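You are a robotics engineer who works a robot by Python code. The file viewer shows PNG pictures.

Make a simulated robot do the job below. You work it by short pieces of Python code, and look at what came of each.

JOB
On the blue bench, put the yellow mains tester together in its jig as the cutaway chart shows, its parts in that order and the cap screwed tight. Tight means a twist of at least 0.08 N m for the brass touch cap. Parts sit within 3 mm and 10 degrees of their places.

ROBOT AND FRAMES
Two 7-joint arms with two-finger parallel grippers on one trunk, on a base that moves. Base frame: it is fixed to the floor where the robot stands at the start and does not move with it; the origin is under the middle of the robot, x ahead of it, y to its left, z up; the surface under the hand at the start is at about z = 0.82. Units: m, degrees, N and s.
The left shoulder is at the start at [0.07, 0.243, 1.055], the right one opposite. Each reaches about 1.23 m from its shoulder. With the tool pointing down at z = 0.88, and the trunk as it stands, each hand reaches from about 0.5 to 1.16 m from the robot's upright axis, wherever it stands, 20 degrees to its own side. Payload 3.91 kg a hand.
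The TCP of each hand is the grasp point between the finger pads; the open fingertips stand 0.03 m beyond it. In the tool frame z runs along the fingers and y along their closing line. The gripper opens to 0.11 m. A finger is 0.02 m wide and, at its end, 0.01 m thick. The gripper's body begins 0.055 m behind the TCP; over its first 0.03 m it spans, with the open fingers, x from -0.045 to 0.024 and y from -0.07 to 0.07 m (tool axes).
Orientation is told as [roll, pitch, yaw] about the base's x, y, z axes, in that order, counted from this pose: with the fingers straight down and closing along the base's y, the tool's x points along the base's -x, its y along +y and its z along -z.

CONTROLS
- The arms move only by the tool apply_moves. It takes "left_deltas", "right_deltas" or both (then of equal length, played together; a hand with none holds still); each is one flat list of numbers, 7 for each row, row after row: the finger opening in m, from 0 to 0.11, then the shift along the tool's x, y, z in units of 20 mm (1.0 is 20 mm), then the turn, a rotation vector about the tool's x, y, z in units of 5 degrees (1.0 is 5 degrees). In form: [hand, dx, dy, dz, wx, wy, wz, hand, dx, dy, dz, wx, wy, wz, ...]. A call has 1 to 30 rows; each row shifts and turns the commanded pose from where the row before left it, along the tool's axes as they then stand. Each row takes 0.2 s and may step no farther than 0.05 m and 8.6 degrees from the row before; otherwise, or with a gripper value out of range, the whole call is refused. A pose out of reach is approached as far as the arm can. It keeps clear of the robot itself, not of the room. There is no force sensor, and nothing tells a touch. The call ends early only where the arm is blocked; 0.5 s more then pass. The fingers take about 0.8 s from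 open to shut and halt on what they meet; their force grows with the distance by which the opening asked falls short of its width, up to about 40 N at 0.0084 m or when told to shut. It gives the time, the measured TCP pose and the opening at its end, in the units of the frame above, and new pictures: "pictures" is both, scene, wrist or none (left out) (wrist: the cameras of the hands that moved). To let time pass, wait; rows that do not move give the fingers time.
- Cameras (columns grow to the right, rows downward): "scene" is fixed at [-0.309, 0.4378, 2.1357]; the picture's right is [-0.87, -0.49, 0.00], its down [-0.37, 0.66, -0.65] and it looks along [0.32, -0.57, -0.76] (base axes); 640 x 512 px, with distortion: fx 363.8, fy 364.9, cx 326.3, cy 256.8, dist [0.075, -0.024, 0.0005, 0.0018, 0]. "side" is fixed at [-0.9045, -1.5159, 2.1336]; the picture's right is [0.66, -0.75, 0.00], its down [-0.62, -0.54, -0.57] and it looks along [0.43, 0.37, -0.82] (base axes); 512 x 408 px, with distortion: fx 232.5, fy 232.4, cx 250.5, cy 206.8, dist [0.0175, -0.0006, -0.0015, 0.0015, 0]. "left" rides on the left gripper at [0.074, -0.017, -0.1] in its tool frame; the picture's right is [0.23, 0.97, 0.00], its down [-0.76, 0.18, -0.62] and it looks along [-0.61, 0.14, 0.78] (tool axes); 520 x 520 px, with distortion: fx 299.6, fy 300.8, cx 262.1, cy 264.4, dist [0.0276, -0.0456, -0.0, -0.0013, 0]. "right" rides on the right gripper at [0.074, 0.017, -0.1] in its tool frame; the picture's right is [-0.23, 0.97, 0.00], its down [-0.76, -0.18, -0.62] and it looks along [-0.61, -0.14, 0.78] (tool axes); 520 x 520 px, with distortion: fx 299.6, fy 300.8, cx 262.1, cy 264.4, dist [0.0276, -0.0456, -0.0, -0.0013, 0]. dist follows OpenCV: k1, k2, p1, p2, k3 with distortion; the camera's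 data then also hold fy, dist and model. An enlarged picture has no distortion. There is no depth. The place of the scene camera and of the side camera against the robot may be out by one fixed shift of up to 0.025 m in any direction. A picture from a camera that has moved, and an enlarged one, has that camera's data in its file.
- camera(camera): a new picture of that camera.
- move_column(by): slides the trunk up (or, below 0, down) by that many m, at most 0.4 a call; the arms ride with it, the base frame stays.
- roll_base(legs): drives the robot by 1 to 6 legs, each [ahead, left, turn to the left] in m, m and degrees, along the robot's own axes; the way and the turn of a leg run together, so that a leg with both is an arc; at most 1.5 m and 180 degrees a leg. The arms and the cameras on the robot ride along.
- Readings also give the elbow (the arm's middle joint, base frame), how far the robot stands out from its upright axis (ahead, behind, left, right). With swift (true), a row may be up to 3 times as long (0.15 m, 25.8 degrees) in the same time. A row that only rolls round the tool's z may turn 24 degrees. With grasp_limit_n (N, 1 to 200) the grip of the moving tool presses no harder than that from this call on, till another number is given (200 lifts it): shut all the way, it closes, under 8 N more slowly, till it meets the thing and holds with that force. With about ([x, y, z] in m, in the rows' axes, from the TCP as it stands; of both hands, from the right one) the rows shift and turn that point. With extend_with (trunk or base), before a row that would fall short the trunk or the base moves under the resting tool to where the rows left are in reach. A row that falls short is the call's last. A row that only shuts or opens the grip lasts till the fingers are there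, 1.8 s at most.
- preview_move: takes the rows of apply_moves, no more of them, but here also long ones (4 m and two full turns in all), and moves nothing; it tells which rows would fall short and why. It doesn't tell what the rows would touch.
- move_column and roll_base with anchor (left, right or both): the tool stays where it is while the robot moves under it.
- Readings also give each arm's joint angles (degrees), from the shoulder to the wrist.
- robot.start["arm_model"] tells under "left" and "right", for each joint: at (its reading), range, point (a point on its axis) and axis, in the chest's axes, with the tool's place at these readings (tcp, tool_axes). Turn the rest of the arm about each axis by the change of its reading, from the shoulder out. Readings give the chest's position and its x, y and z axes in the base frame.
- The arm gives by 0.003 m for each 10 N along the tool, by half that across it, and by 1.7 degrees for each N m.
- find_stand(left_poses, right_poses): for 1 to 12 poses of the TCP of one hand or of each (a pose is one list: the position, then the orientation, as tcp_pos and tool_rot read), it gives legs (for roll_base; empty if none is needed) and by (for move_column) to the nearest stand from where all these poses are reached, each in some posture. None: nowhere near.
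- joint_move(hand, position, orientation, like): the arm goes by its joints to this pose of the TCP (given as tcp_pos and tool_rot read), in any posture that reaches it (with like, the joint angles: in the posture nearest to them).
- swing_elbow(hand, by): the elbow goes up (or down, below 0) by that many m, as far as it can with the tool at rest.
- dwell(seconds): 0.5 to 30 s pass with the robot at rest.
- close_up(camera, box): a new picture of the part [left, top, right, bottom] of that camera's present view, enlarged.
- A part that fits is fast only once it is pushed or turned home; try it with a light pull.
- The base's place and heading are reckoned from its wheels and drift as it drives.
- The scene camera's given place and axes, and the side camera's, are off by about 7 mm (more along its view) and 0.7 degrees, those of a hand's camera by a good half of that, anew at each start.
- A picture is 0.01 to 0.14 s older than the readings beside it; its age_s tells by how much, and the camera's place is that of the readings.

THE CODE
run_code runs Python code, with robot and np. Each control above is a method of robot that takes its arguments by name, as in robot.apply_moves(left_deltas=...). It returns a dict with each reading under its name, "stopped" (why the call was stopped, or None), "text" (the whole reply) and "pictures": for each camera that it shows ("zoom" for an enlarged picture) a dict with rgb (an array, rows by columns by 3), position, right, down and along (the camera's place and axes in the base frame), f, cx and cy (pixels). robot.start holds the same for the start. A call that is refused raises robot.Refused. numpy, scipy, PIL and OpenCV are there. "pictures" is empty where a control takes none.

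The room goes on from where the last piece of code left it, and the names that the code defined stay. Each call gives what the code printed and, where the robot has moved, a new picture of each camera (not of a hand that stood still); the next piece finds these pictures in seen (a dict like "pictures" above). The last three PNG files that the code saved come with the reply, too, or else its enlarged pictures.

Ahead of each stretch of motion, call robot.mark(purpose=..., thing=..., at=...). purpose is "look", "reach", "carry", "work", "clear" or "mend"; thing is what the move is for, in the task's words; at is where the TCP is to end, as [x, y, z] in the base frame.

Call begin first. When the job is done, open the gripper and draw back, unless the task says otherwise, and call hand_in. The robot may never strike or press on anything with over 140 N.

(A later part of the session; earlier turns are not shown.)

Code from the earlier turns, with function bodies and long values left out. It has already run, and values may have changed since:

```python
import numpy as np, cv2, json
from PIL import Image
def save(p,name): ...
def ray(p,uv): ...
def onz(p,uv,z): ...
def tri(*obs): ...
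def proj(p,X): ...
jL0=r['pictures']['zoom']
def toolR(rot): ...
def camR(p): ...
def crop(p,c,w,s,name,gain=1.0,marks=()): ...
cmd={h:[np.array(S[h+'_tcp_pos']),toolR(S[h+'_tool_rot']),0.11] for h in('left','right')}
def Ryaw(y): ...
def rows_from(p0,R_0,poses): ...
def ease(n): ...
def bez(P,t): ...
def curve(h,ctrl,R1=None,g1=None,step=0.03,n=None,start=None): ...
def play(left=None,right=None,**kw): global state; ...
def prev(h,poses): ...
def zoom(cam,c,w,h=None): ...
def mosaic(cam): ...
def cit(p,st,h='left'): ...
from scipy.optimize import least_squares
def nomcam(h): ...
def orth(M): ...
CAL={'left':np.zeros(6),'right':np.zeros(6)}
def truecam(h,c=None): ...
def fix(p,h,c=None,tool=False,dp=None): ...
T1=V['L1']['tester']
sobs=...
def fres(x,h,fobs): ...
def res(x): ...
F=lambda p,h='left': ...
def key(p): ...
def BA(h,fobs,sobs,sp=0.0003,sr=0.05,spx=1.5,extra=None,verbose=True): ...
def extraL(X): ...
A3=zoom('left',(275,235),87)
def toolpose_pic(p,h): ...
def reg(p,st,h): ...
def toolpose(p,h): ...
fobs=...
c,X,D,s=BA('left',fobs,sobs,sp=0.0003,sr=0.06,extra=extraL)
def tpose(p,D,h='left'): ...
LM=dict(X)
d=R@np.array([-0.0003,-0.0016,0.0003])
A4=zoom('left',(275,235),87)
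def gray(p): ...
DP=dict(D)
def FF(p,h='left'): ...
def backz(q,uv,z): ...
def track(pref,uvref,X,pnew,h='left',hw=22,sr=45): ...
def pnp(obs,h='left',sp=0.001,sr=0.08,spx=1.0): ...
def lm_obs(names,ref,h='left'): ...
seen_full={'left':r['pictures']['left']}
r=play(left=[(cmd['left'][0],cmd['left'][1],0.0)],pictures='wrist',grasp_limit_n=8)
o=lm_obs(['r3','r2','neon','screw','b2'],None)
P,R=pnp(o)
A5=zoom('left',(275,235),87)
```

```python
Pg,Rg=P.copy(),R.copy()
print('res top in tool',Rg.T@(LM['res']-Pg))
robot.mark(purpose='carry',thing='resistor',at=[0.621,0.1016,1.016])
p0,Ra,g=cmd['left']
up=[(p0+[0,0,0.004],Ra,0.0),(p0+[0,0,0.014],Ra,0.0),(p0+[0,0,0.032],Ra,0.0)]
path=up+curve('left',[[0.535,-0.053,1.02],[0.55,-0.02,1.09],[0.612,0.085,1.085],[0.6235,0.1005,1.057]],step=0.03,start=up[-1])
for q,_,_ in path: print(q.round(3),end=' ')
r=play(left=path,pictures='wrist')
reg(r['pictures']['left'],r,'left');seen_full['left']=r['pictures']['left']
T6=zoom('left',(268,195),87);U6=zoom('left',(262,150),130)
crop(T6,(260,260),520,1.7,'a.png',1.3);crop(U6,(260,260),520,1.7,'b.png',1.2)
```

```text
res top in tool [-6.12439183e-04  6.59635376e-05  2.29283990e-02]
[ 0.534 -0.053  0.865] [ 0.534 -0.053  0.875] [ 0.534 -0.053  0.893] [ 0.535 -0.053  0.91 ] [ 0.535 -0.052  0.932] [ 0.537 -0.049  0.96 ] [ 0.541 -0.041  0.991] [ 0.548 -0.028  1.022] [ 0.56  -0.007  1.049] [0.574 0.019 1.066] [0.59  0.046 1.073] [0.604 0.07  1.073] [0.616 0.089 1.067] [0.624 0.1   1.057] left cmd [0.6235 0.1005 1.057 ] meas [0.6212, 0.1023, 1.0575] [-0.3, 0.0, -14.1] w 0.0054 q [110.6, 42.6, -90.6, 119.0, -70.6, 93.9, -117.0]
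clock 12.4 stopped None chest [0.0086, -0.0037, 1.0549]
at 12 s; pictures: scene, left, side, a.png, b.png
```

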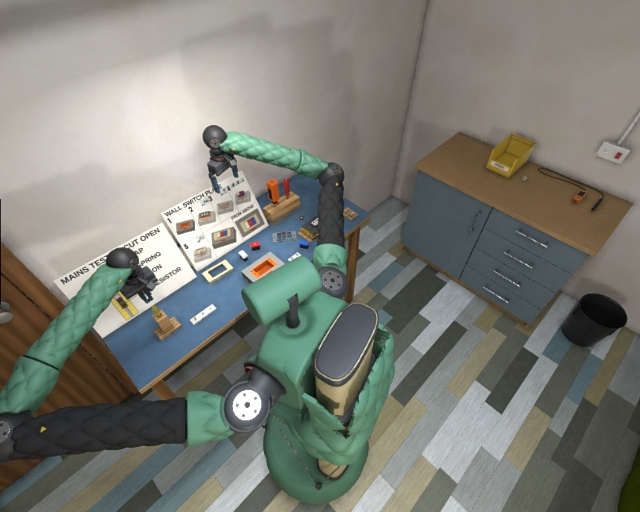

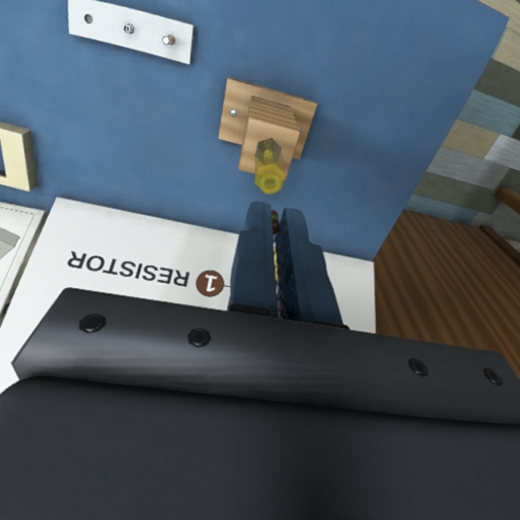

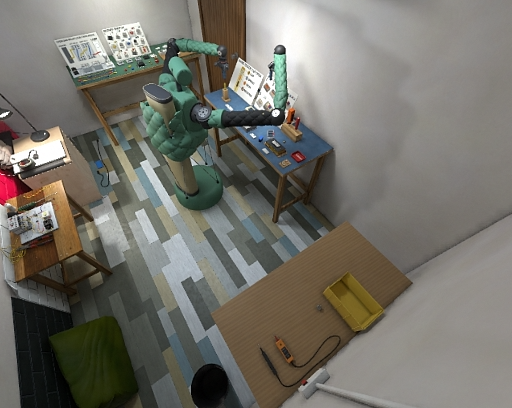

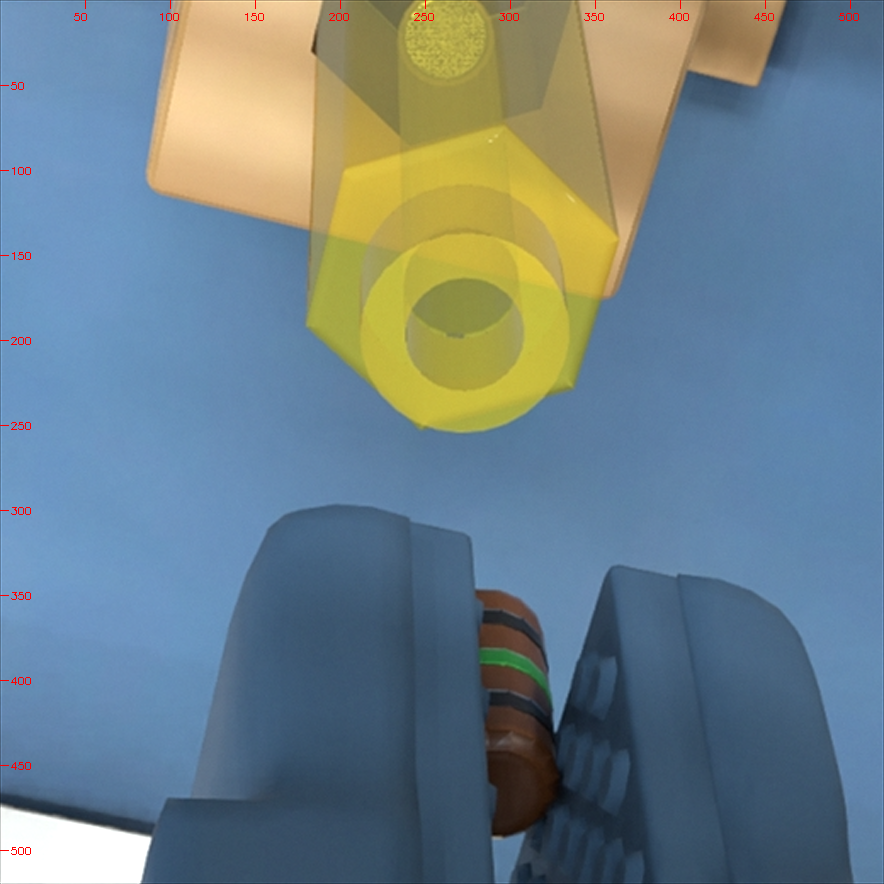

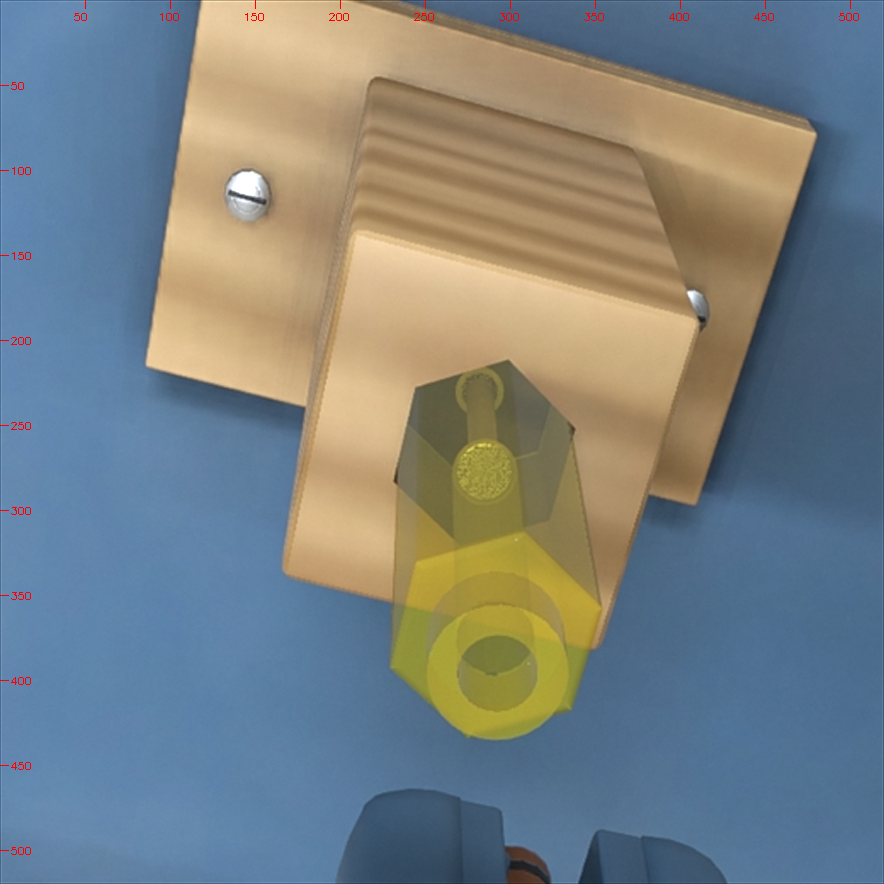

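```python
from scipy.ndimage import map_coordinates, gaussian_filter
def fitcirc(p,q,C,radii,win=0.0006,ang=None,it=3,show=None):
    im=gaussian_filter(np.asarray(p['rgb']).astype(float),(0.8,0.8,0))
    C=np.array(C,float);radii=list(radii)
    th=np.radians(np.arange(0,360,3) if ang is None else ang)
    for k in range(it):
        pts=[];idx=[]
        for j,r0 in enumerate(radii):
            rs=r0+np.linspace(-win,win,41)
            for a in th:
                Xs=C+np.outer(rs,[np.cos(a),np.sin(a),0]);uv=proj(q,Xs)
                pr=np.stack([map_coordinates(im[...,ch],[uv[:,1],uv[:,0]],order=1,mode='nearest') for ch in range(3)],1)
                g=np.linalg.norm(np.gradient(pr,axis=0),axis=1);i=int(np.argmax(g))
                if 1<i<39:
                    w=np.clip(g-0.6*g[i],0,None);w[np.abs(np.arange(41)-i)>6]=0
                    pts.append((w@Xs)/w.sum());idx.append(j)
        pts=np.array(pts);idx=np.array(idx)
        f=lambda x:(np.linalg.norm(pts[:,:2]-x[:2],axis=1)-x[2:][idx])*1e3
        s=least_squares(f,np.r_[C[:2],radii],loss='cauchy',f_scale=0.05,x_scale=1e-3)
        C[:2]=s.x[:2];radii=list(s.x[2:]);win=max(win*0.6,0.0004)
    uv=proj(q,C)[0]
    if show: return C,radii,uv,crop(p,uv,160,4,None,1.3,marks=proj(q,pts))
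    return C,radii,uv,np.median(np.abs(s.fun))
ims=[]
for p,uv in((jL0,(244,319)),(T1,(356,427)),(T6,(273,196))):
    q=FF(p);C,rad,u,im=fitcirc(p,q,onz(q,uv,LM['top'][2]),[0.0039,0.0069],show=True);ims.append(im);print(C.round(5),np.round(rad,5),u.round(2))
    if p is jL0: sobs['top']=[]
    sobs['top'].append((p,tuple(u)))
Image.fromarray(np.hstack(ims)).save('a.png')
K6=zoom('left',(130,30),130);crop(K6,(260,200),520,1.7,'b.png')
P6=zoom('left',(272,128),100);crop(P6,(260,260),520,1.7,'c.png')
```

```text
[0.62097 0.10142 0.98416] [0.00389 0.00649] [241.48 320.41]
[0.62107 0.10146 0.98416] [0.00368 0.00649] [355.22 427.38]
[0.61977 0.10179 0.98416] [0.00367 0.00647] [272.9  196.66]
at 12 s; pictures: a.png, b.png, c.png
```

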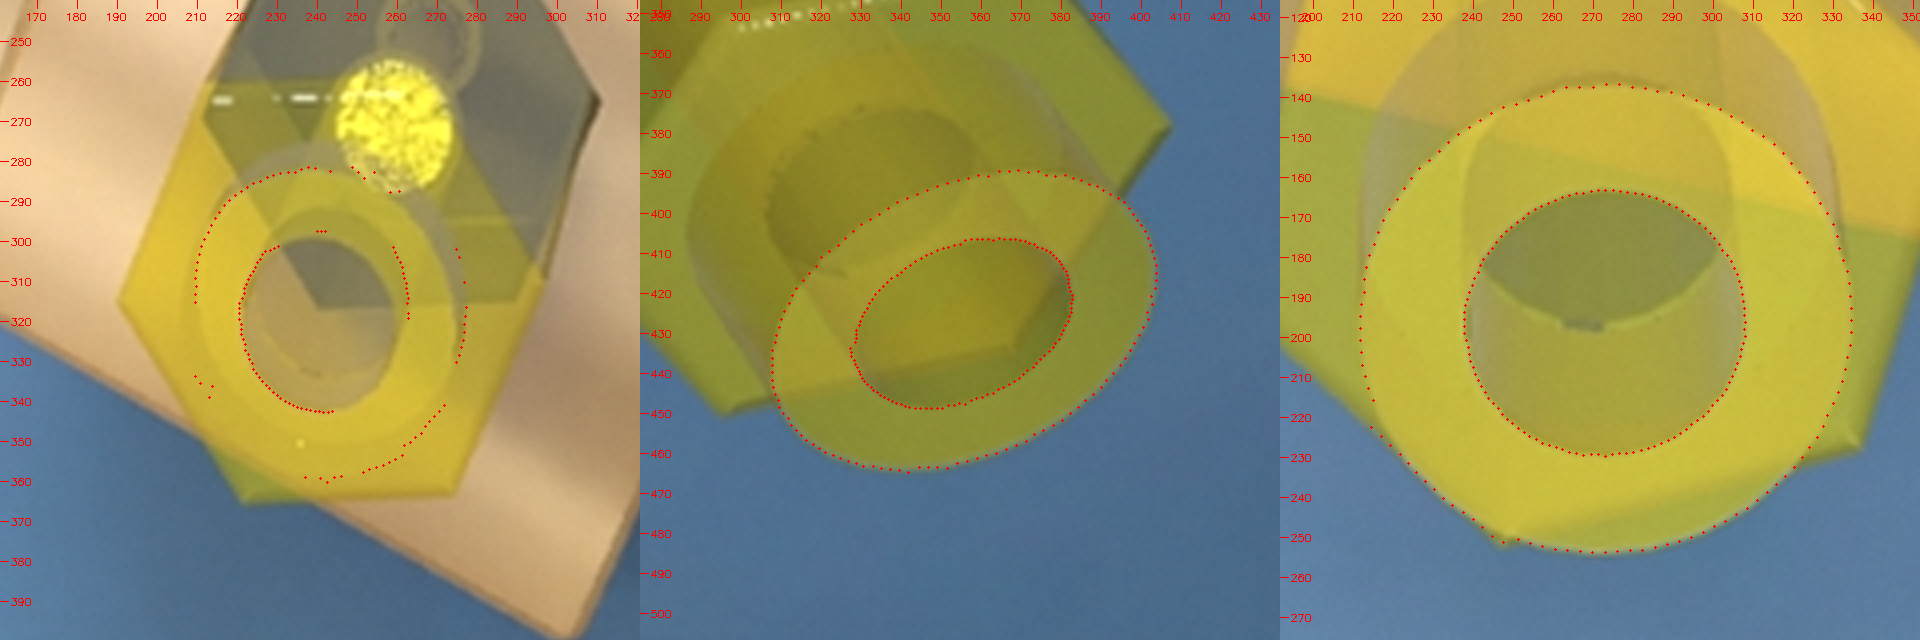

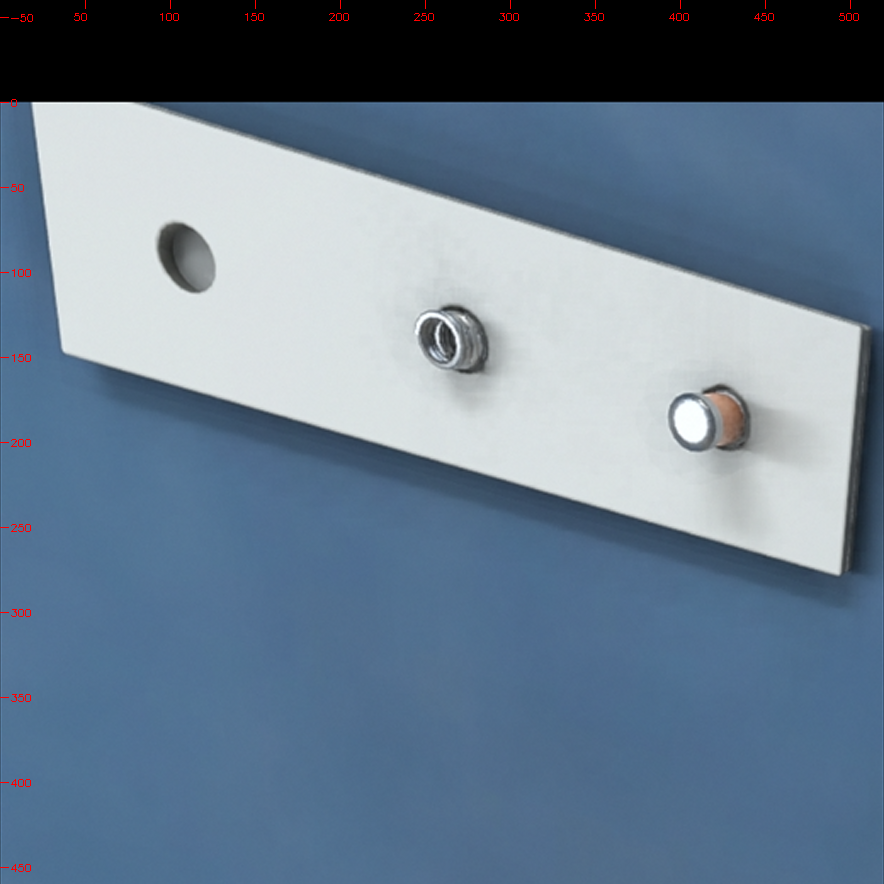

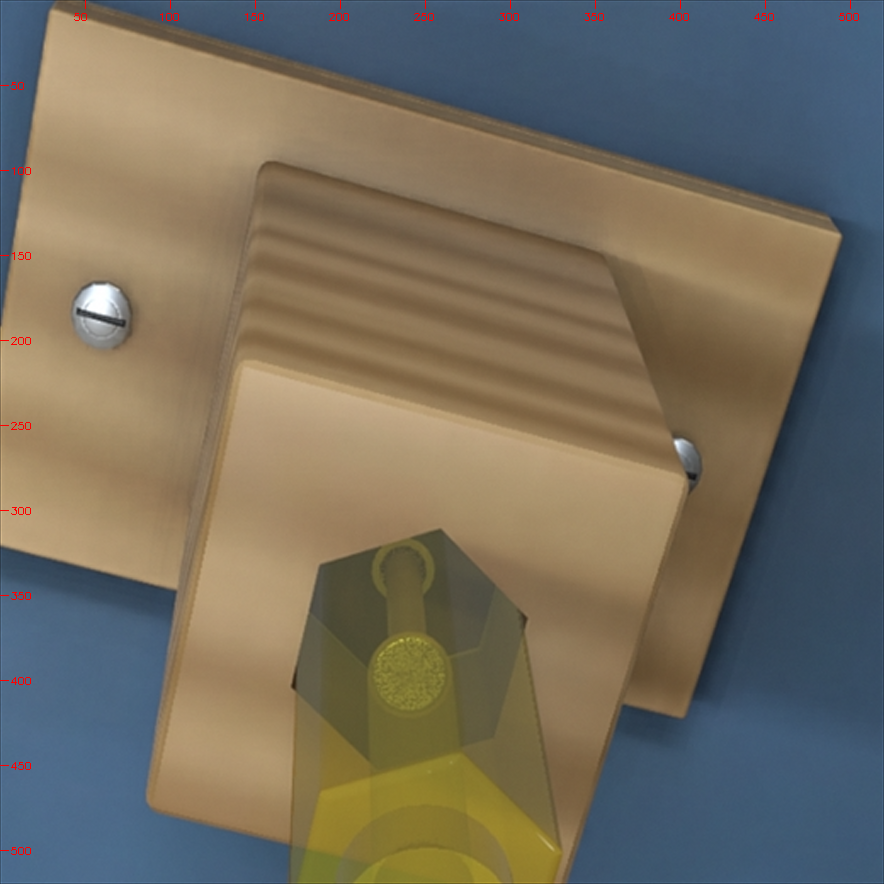

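```python
q=FF(jL0);C,rad,u,m=fitcirc(jL0,q,onz(q,(243,320),LM['top'][2]),[0.00368],win=0.0004);print(rad,u,m);sobs['top'][0]=(jL0,tuple(u))
sobs['r4'].append((K6,(37,147)));sobs['r1'].append((K6,(495,279)));sobs['r2'].append((K6,(508,131)));sobs['neon'].append((K6,(407,187.5)));sobs['spr'].append((K6,(258,139)))
sobs['screw'].append((P6,(59.5,187)));sobs['b3'].append((P6,(495.5,137)));sobs['b2'].append((P6,(29,6)));sobs['b1'].append((U6,(85.5,215)))
sobs['p1'].append((P6,(141,211.5)));sobs['p2'].append((P6,(405,280)));sobs['p3'].append((T6,(360,175)));sobs['p4'].append((P6,(86,475)))
sobs['h0']=[(P6,(188,332)),(jL0,(232,218)),(T1,(173,174))]
sobs['h1']=[(P6,(259,310)),(jL0,(284,216)),(T1,(240,158))]
sobs['h2']=[(P6,(310,364)),(jL0,(311,265)),(T1,(274,197))]
sobs['h3']=[(P6,(171,403.5)),(T1,(142,230))]
sobs['bot']=[(P6,(240.5,396)),(jL0,(259.5,271)),(T1,(221,232))]
for k in('h0','h1','h2','h3'):
    for i,(p,uv) in enumerate(sobs[k][1:],1):
        DPk=tri(*[(FF(p_),uv_) for p_,uv_ in sobs[k]])[0]
        u,v=track(P6,sobs[k][0][1],DPk,p,hw=8,sr=14);print(k,uv,u.round(1),round(v,2))
def extraL2(X):
    z=np.array([X[k][2] for k in('h0','h1','h2','h3')])
    return extraL(X)+list((z-z.mean())/1e-4)
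c,X,D,s=BA('left',fobs,sobs,sp=0.0006,sr=0.08,spx=1.2,extra=extraL2)
P,R=tpose(T6,D);print('top in tool',R.T@(X['top']-P))
P3,R3=tpose(A3,D);print('res in tool',R3.T@(X['res']-P3))
```

```text
[np.float64(0.0036710417627213708)] [240.0935826  320.81889208] 0.0224233610952862
h0 (232, 218) [231.6 217.9] 0.97
h0 (173, 174) [173.  174.2] 0.97
h1 (284, 216) [282.9 215.7] 0.99
h1 (240, 158) [241.2 156.8] 0.95
h2 (311, 265) [310.7 265.9] 0.95
h2 (274, 197) [274.  198.4] 0.8
h3 (142, 230) [141.6 230.7] 0.89
cal [ 0.12 -7.85 -3.36] [-0.52  0.37 -0.12] sd [0.34 0.28 0.3 ] [0.09 0.12 0.08] [0.0094 0.0008 0.0042 0.03  ] cost 80.7 dof 124
p1 [0.5967 0.0877 0.9228] [0.5 0.4 0.7]
p2 [0.6064 0.1253 0.9228] [0.5 0.4 0.7]
p3 [0.6444 0.1153 0.9227] [0.5 0.4 0.7]
p4 [0.6343 0.0776 0.9228] [0.5 0.4 0.7]
top [0.6207 0.1014 0.9843] [0.5 0.4 0.6]
r1 [0.5705 0.031  0.8274] [0.6 0.4 0.8]
r2 [0.5416 0.0385 0.8274] [0.5 0.4 0.8]
neon [0.5513 0.0173 0.8468] [0.5 0.4 0.8]
r3 [ 0.5138 -0.0657  0.8274] [0.5 0.4 0.8]
r4 [ 0.5427 -0.0735  0.8274] [0.5 0.4 0.8]
res [ 0.5327 -0.0523  0.8387] [0.6 0.4 1. ]
screw [0.6119 0.0687 0.8322] [0.6 0.5 0.8]
b1 [0.6359 0.051  0.8305] [0.6 0.5 0.8]
b2 [0.582  0.0653 0.8305] [0.5 0.4 0.8]
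b3 [0.605  0.1522 0.8305] [0.6 0.6 0.8]
spr [ 0.5419 -0.0173  0.8357] [0.5 0.4 0.9]
h0 [0.613  0.0939 0.9231] [0.5 0.4 0.7]
h1 [0.6102 0.1044 0.9231] [0.5 0.4 0.7]
h2 [0.6178 0.1119 0.9231] [0.5 0.4 0.7]
h3 [0.6234 0.0911 0.9231] [0.5 0.4 0.7]
bot [0.6204 0.1015 0.9296] [0.5 0.4 0.8]
(np.float64(0.4548), np.float64(-0.0498), np.float64(1.0265)) [-0.23  0.25  0.22] [-0.033  0.025  0.011]
(np.float64(0.4565), np.float64(-0.0504), np.float64(0.9623)) [ 0.07 -0.18 -0.22] [ 0.023 -0.023 -0.009]
(np.float64(0.4741), np.float64(-0.0173), np.float64(1.1821)) [-0.09  0.06 -0.14] [-0.03  -0.032  0.041]
(np.float64(0.5475), np.float64(0.1028), np.float64(1.1576)) [ 0.82 -0.33  0.22] [-0.003  0.008 -0.041]
(np.float64(0.552), np.float64(0.1257), np.float64(1.3626)) [-0.56  0.2  -0.07] [0.034 0.058 0.005]
[ 1.1 -0.6  0.  -0.9 -0.8  0.8  0.8  0.1  1.8 -3.  -0.9  0.6  0.3  0.3
 -0.5  0.5  0.  -0.4 -0.1 -0.1 -1.3 -0.6  1.  -0.4 -0.6  0.6 -0.5 -0.4
  0.   3. ]
top in tool [ 0.00110617 -0.00046549  0.07346385]
res in tool [-0.00055836 -0.00154444  0.02327076]
at 12 s; pictures: none, as the robot has not moved
```

```python
CAL['left']=c.copy();LM=dict(X);DP=dict(D)
o=[(z,uv,LM[k]) for (z,uv,_),k in zip(o,['r3','r2','neon','screw','b2'])]
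Pg,Rg=pnp(o);rt=Rg.T@(LM['res']-Pg);print(rt)
def circ(C,r,R=np.eye(3),n=72):
    a=np.linspace(0,2*np.pi,n,endpoint=False);return np.array(C)+(R@np.stack([r*np.cos(a),r*np.sin(a),0*a])).T
q=fix(T6,'left',tool=True)
mk=np.vstack([proj(q,circ(rt+[0,0,0.0008],0.0031,n=36)),proj(q,circ(rt,0.0023,n=36)),proj(q,circ(rt+[0,0,0.0145],0.0031,n=36))])
crop(T6,(300,420),170,5,'a.png',1.8,marks=mk)
P,R=tpose(T6,DP)
bot=rt+[0,0,0.0153]
want=LM['top']+[0,0,0.003]-R@bot
print(P,want,(want-P)*1e3)
r=play(left=curve('left',[cmd['left'][0]+want-P],step=0.009),pictures='wrist')
reg(r['pictures']['left'],r,'left');seen_full['left']=r['pictures']['left']
o7=lm_obs(['screw','b2','b3','h0','h1','h2','p1','p2','r1','r4'],None);P,R=pnp(o7)
print('mouth in tool',R.T@(LM['top']-P),'bottom',bot)
T7=zoom('left',(272,205),87)
q=FF(T7)
crop(T7,(260,260),300,3,'b.png',1.4,marks=np.vstack([proj(q,circ(LM['top'],0.00368)),proj(q,circ(LM['top'],0.0065))]))
```

```text
pnp d [ 0.25 -0.4  -1.27] [ 0.03 -0.04 -0.04] sd [0.1  0.07 0.17] res [ 0.5  0.3  0.4 -1.  -0.7 -0.4 -0.2  1.  -0.   0.3] TCP [ 0.53195 -0.0521   0.86183]
[-0.00072696  0.00010733  0.02311415]
[0.622017   0.10196979 1.05771763] [0.62002579 0.10168696 1.02567301] [ -1.99120995  -0.28282554 -32.04461826]
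left cmd [0.6215 0.1002 1.025 ] meas [0.6209, 0.102, 1.0259] [-0.3, 0.0, -14.1] w 0.0054 q [108.3, 43.0, -91.4, 120.5, -73.2, 92.3, -116.3]
clock 13.6 stopped None chest [0.0087, -0.0036, 1.0549]
screw [258.6 266.5] 0.97; b2 [255.5 270.7] 0.99; b3 [254.  266.2] 0.99; h0 [256.8 264.5] 1.0; h1 [253.1 261.4] 0.97; h2 [251.9 263.2] 0.99; p1 [255.8 261.9] 0.98; p2 [254.7 267.2] 0.79; r1 [262.6 271.2] 1.0; r4 [301.6 276.3] 1.0; 
pnp d [-0.45  0.7   0.15] [-0.04  0.06 -0.01] sd [0.17 0.11 0.28] res [ 0.4 -0.3  0.  -0.9 -0.3  0.7  0.2  0.1 -0.4  0.4 -0.1 -1.1  0.6  0.8
 -0.4 -0.2 -0.2  0.3] TCP [0.62045 0.1027  1.02605]
mouth in tool [-0.00058769 -0.00094032  0.04179761] bottom [-0.00072696  0.00010733  0.03841415]
at 14 s; pictures: scene, left, side, a.png, b.png
```

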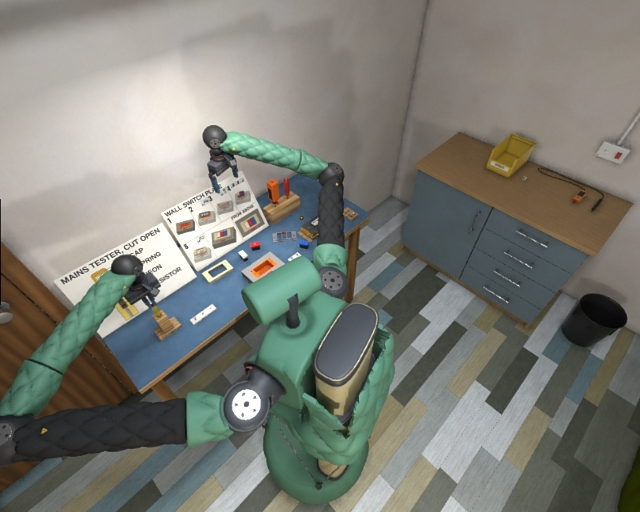

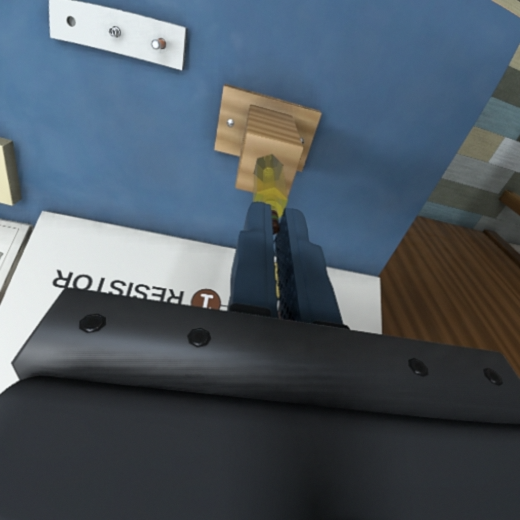

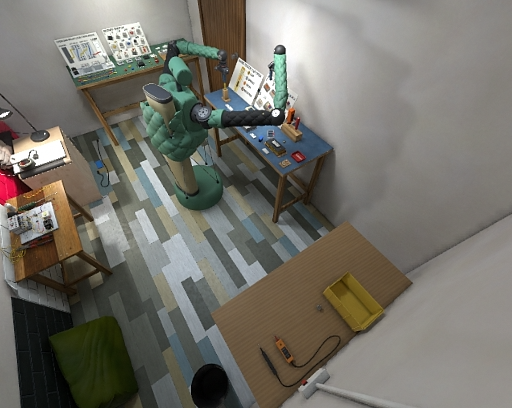

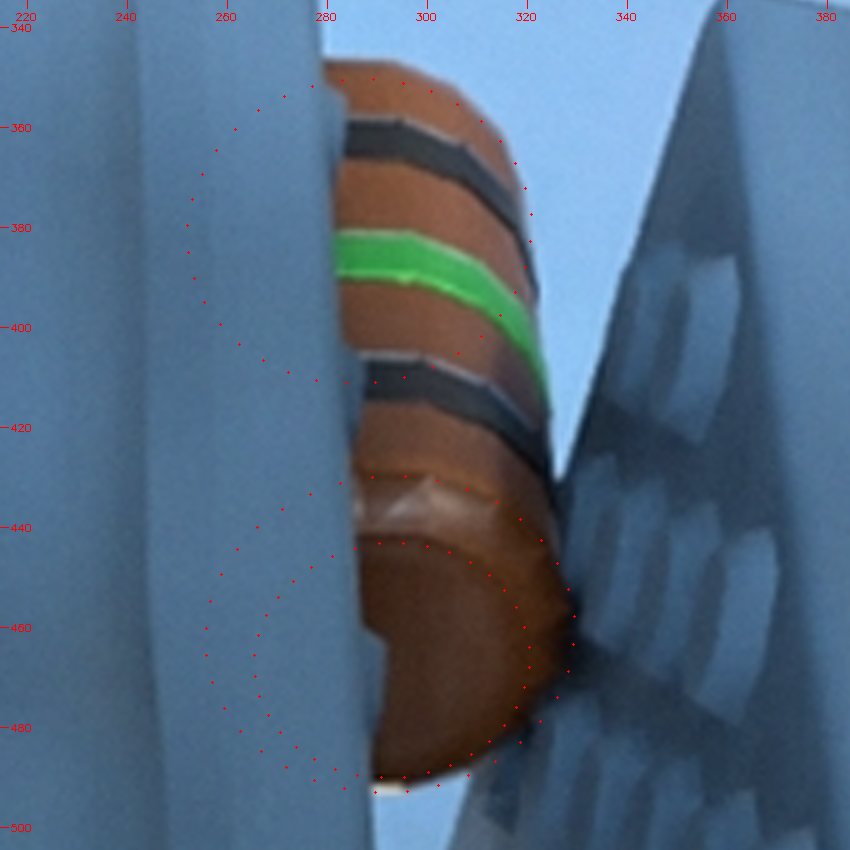

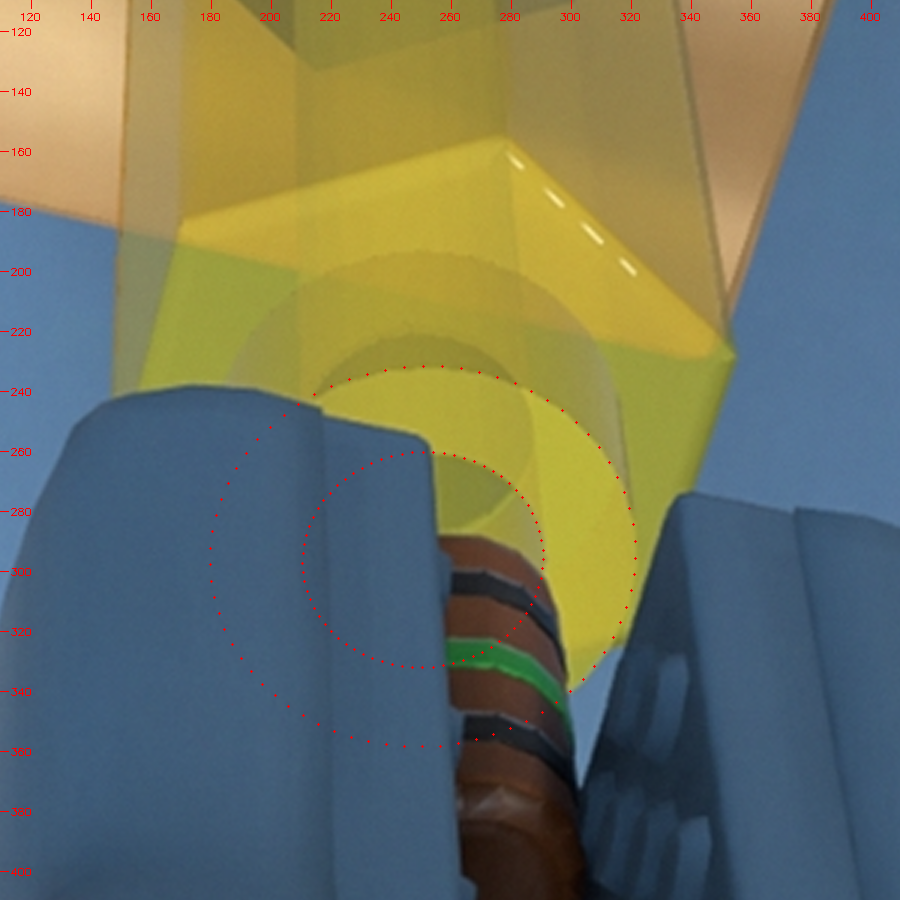

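```python
def observe(h,names,r):
    reg(r['pictures'][h],r,h);seen_full[h]=r['pictures'][h]
    o=lm_obs(names,None,h);return pnp(o,h)
JN=['screw','b2','b3','h0','h1','h2','p1','r1']
bot=np.array([-0.0005,0.0,0.0387])
want=LM['top']+[0,0,0.001]-R@bot
print((want-P)*1e3)
r=play(left=curve('left',[cmd['left'][0]+want-P],n=1),pictures='wrist')
P,R=observe('left',JN,r)
print('mouth in tool',R.T@(LM['top']-P),'bottom',bot)
T8=zoom('left',(272,205),87)
q=FF(T8)
crop(T8,(260,290),200,4,'b.png',1.4,marks=np.vstack([proj(q,circ(LM['top'],0.00368,n=36)),proj(q,circ(LM['top'],0.0065,n=36))]))
```

```text
[-0.15271259 -0.94939294 -2.09231569]
left cmd [0.6214 0.0993 1.0229] meas [0.6201, 0.1, 1.0237] [-0.3, 0.0, -14.1] w 0.0054 q [108.2, 42.9, -91.4, 120.6, -73.3, 92.2, -116.2]
clock 14.2 stopped None chest [0.0086, -0.0036, 1.0549]
screw [247.8 259.8] 0.98; b2 [250.7 263.9] 0.99; b3 [244.9 259.2] 0.99; h0 [248.8 260.9] 1.0; h1 [245.1 257.7] 0.97; h2 [244.3 259.4] 0.99; p1 [246.9 258.1] 0.98; r1 [256.7 269.7] 1.0; 
pnp d [-0.03  1.63  0.7 ] [-0.04  0.07 -0.06] sd [0.19 0.12 0.35] res [-0.  -0.2 -0.1 -1.  -0.1  0.7  0.1  0.2 -0.2  0.5 -0.2 -1.1  1.1  0.9
 -0.5 -0.2] TCP [0.62007 0.10163 1.0244 ]
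mouth in tool [-0.00069968  0.00019214  0.0401356 ] bottom [-0.0005  0.      0.0387]
at 14 s; pictures: scene, side, b.png
```

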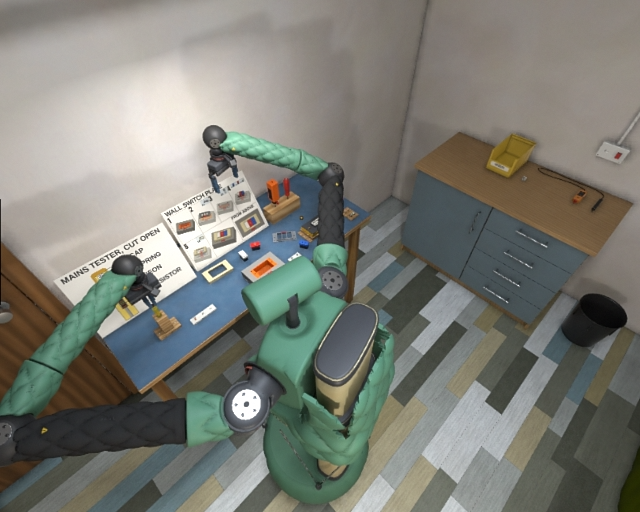

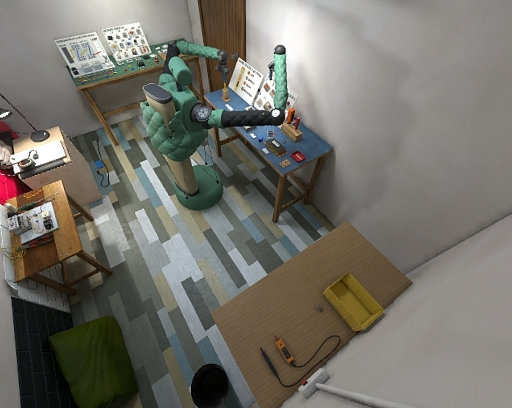

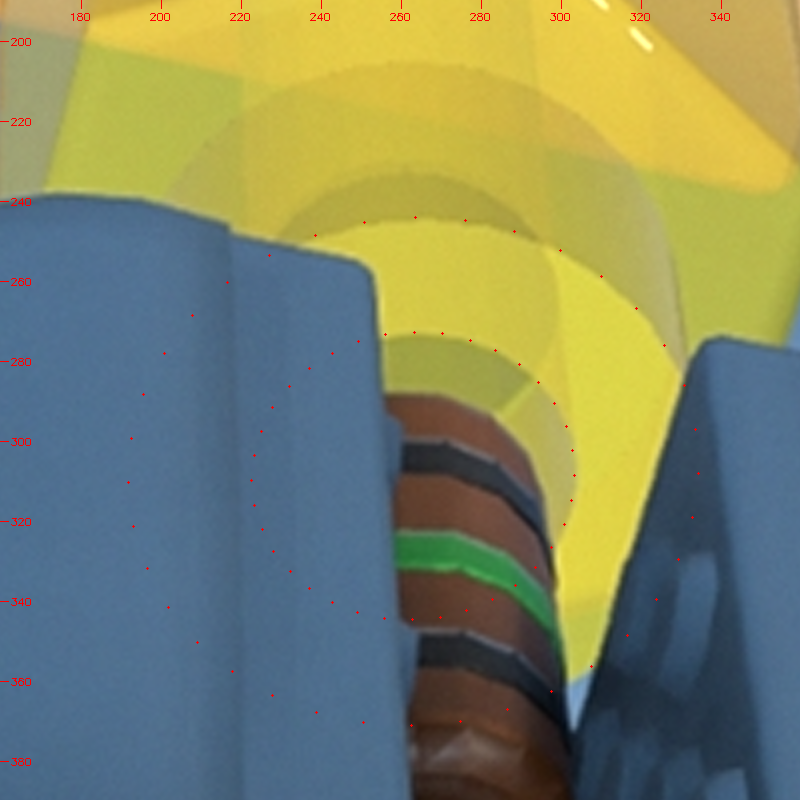

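```python
d=R@np.array([-0.0001,0.00005,0])+[0,0,-0.008]
r=play(left=curve('left',[cmd['left'][0]+d],n=3),pictures='wrist')
P,R=observe('left',JN,r)
print('mouth in tool',R.T@(LM['top']-P),'bottom',bot)
T9=zoom('left',(272,205),87)
q=FF(T9)
crop(T9,(260,320),260,3.2,'b.png',1.4,marks=np.vstack([proj(q,circ(LM['top'],0.00368,n=36)),proj(q,circ(LM['top'],0.0065,n=36))]))
```

```text
left cmd [0.6215 0.0993 1.0149] meas [0.6183, 0.1001, 1.0148] [-0.3, 0.0, -14.1] w 0.0054 q [107.6, 43.0, -91.7, 120.9, -74.0, 91.8, -116.0]
clock 15.1 stopped None chest [0.0085, -0.0036, 1.0549]
screw [253.6 247.8] 0.99; b2 [255.2 253.1] 0.99; b3 [251.3 251.5] 0.99; h0 [253.  243.6] 0.99; h1 [252.4 246. ] 0.95; h2 [253.3 248.9] 0.99; p1 [249.4 243.2] 0.97; r1 [255.4 256.7] 1.0; 
pnp d [1.24 1.08 1.37] [-0.05  0.05 -0.03] sd [0.18 0.11 0.33] res [ 0.  -0.3 -0.1 -0.8  0.2  0.7  0.   0.1 -0.1  0.3 -0.3 -1.2  1.   1.3
 -0.9 -0. ] TCP [0.61954 0.10118 1.01617]
mouth in tool [-0.00108125  0.00071508  0.03190729] bottom [-0.0005  0.      0.0387]
at 15 s; pictures: scene, left, side, b.png
```

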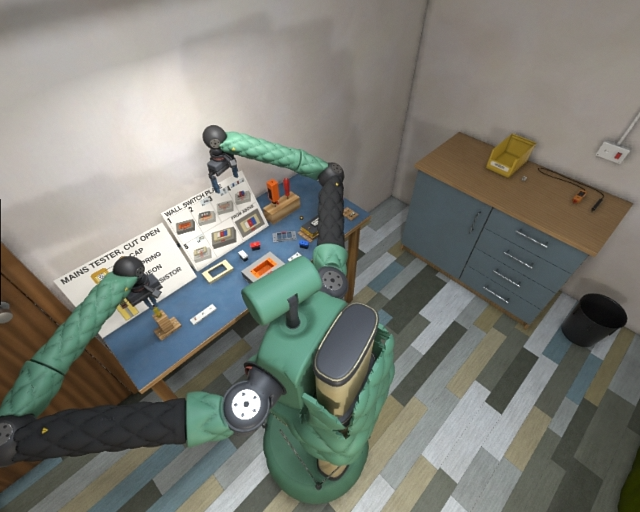

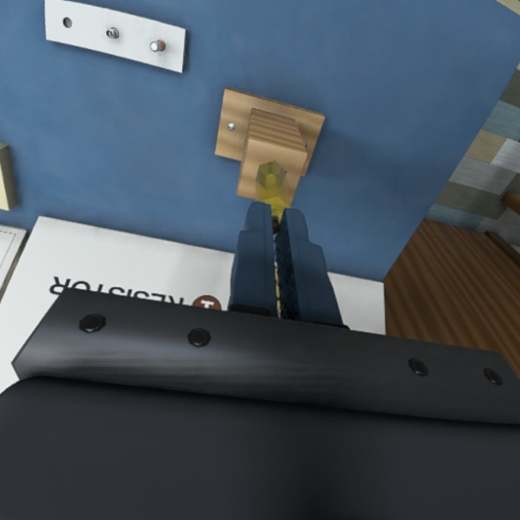

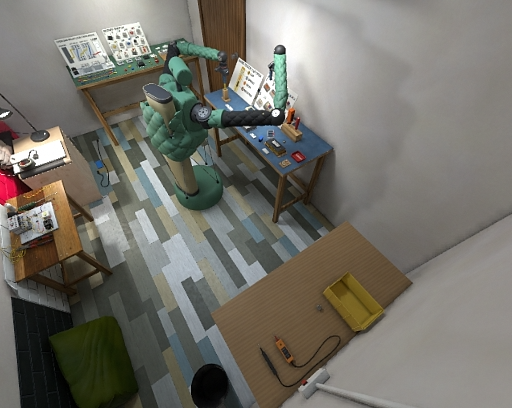

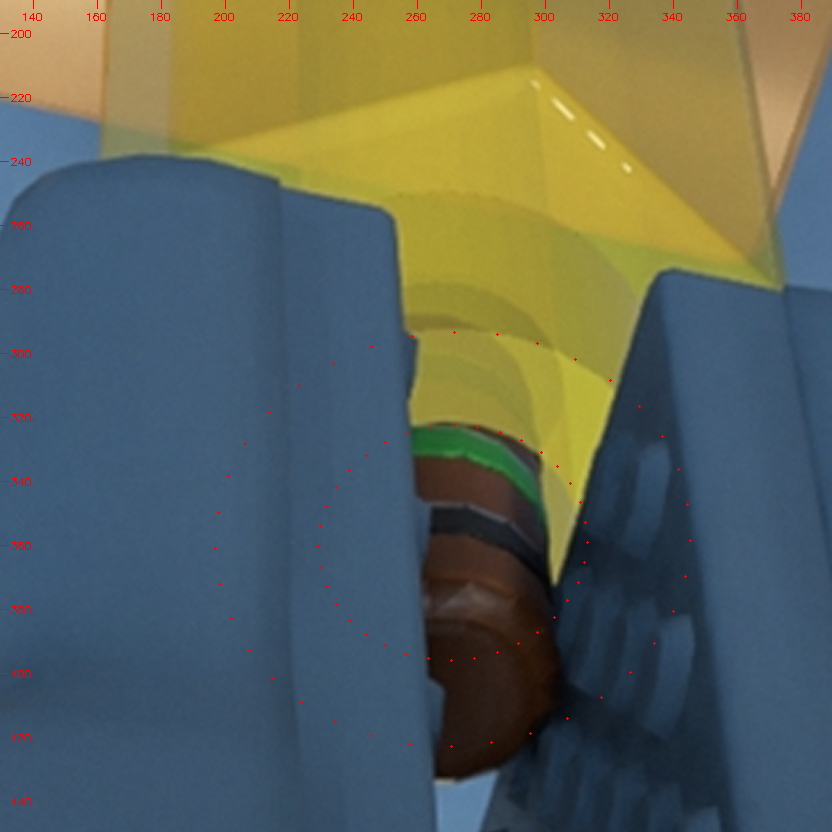

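```python
robot.mark(purpose='clear',thing='resistor',at=[0.620,0.101,1.045])
p0,Ra,_=cmd['left']
r=play(left=[(p0,Ra,0.020)],pictures='wrist')
P,R=observe('left',JN,r)
T10=zoom('left',(272,200),87)
crop(T10,(260,260),520,1.7,'b.png',1.3)
```

```text
left cmd [0.6215 0.0993 1.0149] meas [0.62, 0.1009, 1.0157] [-0.3, 0.1, -14.1] w 0.0205 q [107.6, 43.0, -91.7, 120.9, -74.0, 91.9, -116.0]
clock 15.9 stopped None chest [0.0085, -0.0036, 1.0549]
screw [253.9 266.6] 0.98; b2 [254.9 265.7] 0.99; b3 [251.9 264.7] 0.99; h0 [252.9 262.3] 1.0; h1 [251.9 264. ] 0.97; h2 [253.4 261.6] 0.98; p1 [248.6 261.3] 0.97; r1 [260.6 269.6] 0.99; 
pnp d [-0.25  0.84  0.12] [-0.02  0.08 -0.08] sd [0.18 0.11 0.33] res [ 0.1 -0.2  0.  -0.9 -0.2  0.7 -0.5  0.  -0.1  0.6 -0.4 -1.1  1.3  1.
 -0.4 -0.3] TCP [0.61975 0.10174 1.01582]
at 16 s; pictures: scene, left, side, b.png
```

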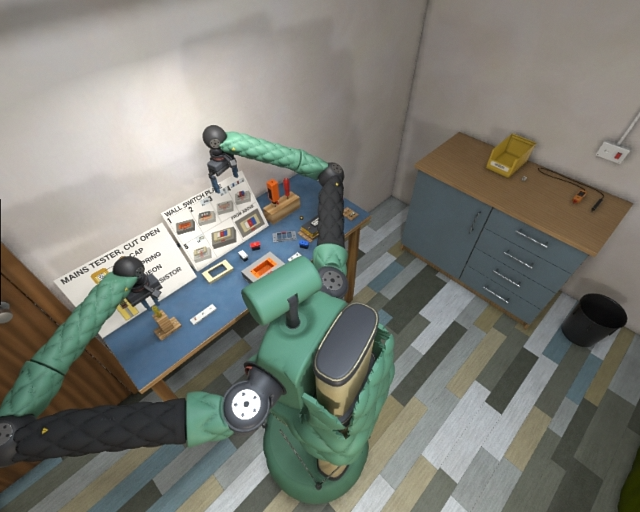

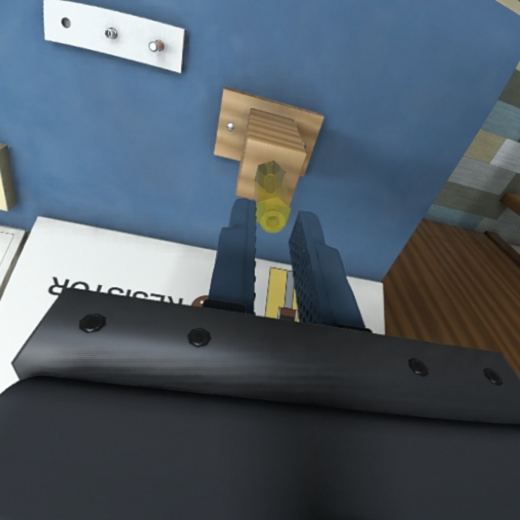

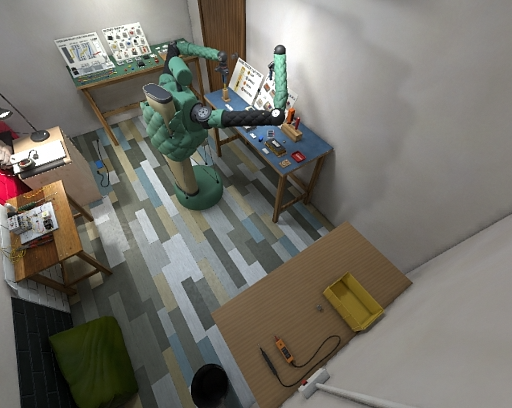

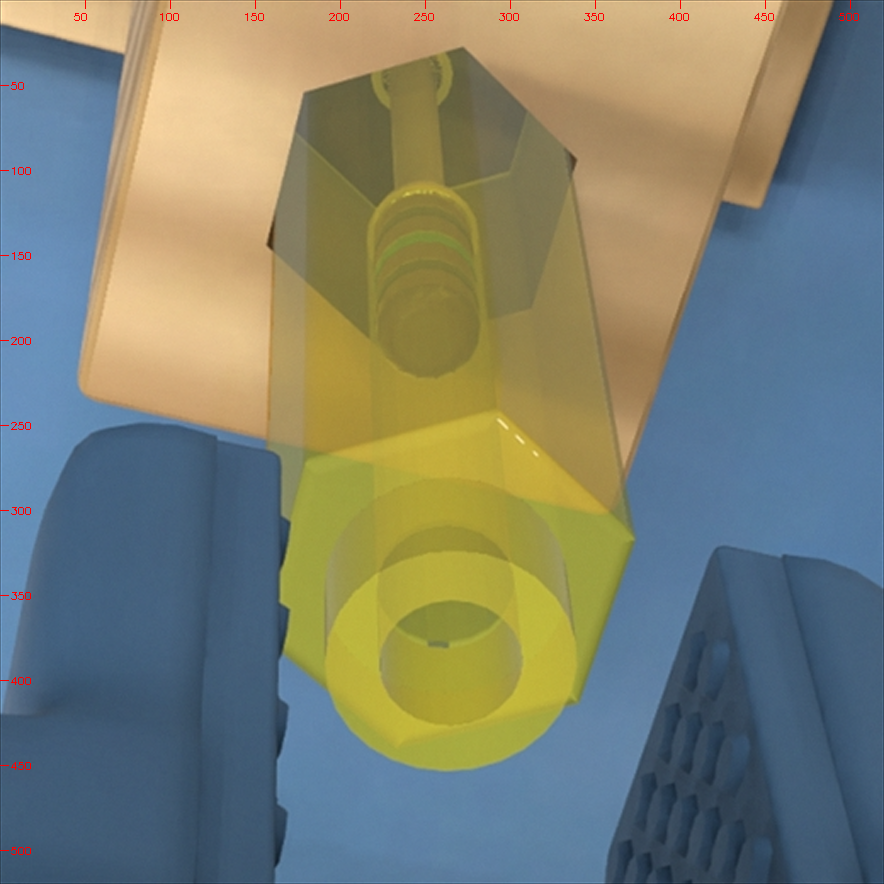

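```python
sobs['top'].append((T10,tuple(fitcirc(T10,FF(T10),LM['top'],[0.00368,0.0065],win=0.0004)[2])))
print(onz(FF(T10),sobs['top'][-1][1],LM['top'][2])-LM['top'])
zs=zoom('scene',(148,290),107)
sh=proj(zs,LM['top'])[0];print(sh)
box=[P+R@np.array([x,y,z]) for x in(-0.045,0.024) for y in(-0.07,0.07) for z in(-0.055,-0.085)]
save(zs,'a.png')
zz=zoom('side',(226,72),85);save(zz,'b.png')
zs2=zoom('scene',(222,160),107);save(zs2,'c.png')
```

```text
[5.13244766e-05 4.56103194e-05 0.00000000e+00]
[331.60404474 348.64052443]
at 16 s; pictures: a.png, b.png, c.png
```

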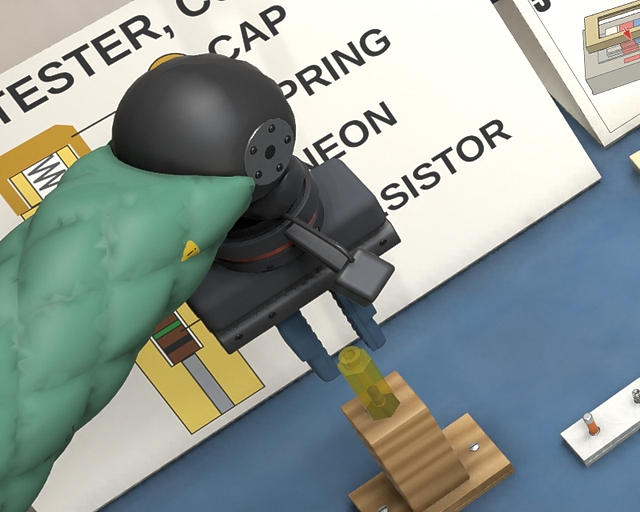

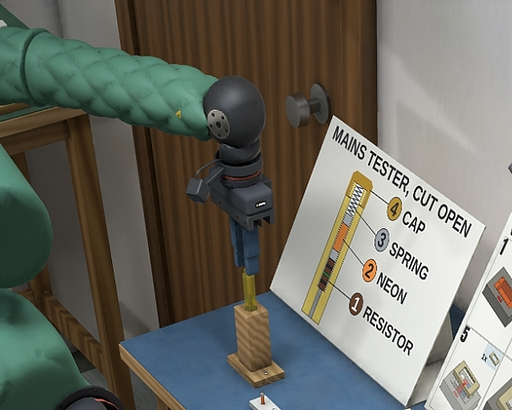

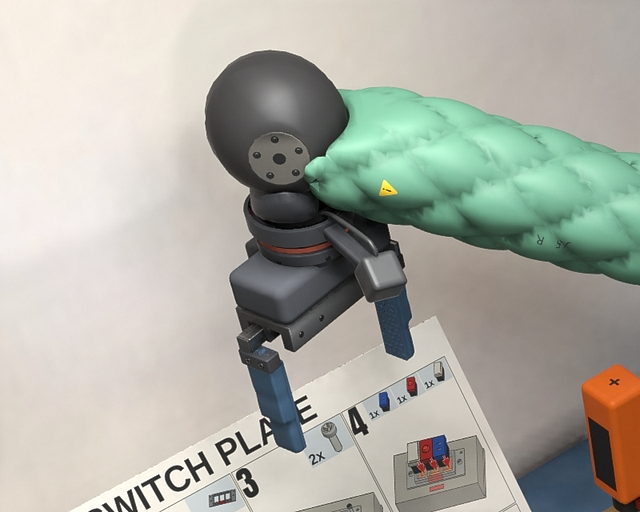

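```python
off=np.array([-0.0019,0.0017,0.0011])
tgt=np.array([0.5513,0.0173,0.8665])
robot.mark(purpose='reach',thing='neon',at=tgt.tolist())
g=tgt-off
p0,Ra,_=cmd['left']
path=curve('left',[p0+[0,0,0.035],[0.575,0.045,1.07],[g[0],g[1],1.04],[g[0],g[1],0.97],[g[0],g[1],0.905]],step=0.024)
path=path[:-1]+[(g+[0,0,z],Ra,0.02) for z in(0.037,0.021,0.009,0.002,0,0)]
for q,_,_ in path: print(q.round(3),end=' ')
r=play(left=path,pictures='wrist')
P,R=observe('left',['r3','r2','r4','screw','b2','neon'],r)
print('neon in tool',R.T@(LM['neon']-P))
N1=zoom('left',(275,235),87);q=FF(N1)
crop(N1,(260,220),400,2.2,'a.png',1.3,marks=np.vstack([proj(q,circ(LM['neon'],0.0023,n=36)),proj(q,circ(LM['neon']-[0,0,0.0194],0.0037,n=36))]))
```

```text
[0.619 0.096 1.028] [0.609 0.084 1.041] [0.594 0.066 1.046] [0.577 0.045 1.039] [0.564 0.03  1.019] [0.557 0.021 0.991] [0.554 0.017 0.964] [0.553 0.016 0.939] [0.553 0.016 0.919] [0.553 0.016 0.902] [0.553 0.016 0.886] [0.553 0.016 0.874] [0.553 0.016 0.867] [0.553 0.016 0.865] [0.553 0.016 0.865] left cmd [0.5532 0.0156 0.8654] meas [0.5508, 0.0182, 0.8656] [0.0, 0.2, -14.2] w 0.0205 q [100.2, 34.2, -99.8, 128.4, -86.3, 81.6, -100.9]
clock 19.1 stopped None chest [0.01, -0.0032, 1.0527]
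r3 [266.2 304.6] 0.87; r2 [256.2 263.3] 0.89; r4 [257.4 263.8] 0.99; screw [265.3 252.9] 0.32; b2 [257.8 264.6] 0.97; neon [254.7 267.9] 0.71; 
pnp d [-1.15  0.3   0.18] [ 0.08 -0.16 -0.42] sd [0.08 0.09 0.1 ] res [ -0.7 -15.7  -3.4   4.3   5.   13.4  -0.8  -0.5] TCP [0.54965 0.0185  0.86578]
neon in tool [-0.00193857 -0.00072465  0.01902263]
at 19 s; pictures: scene, left, side, a.png
```

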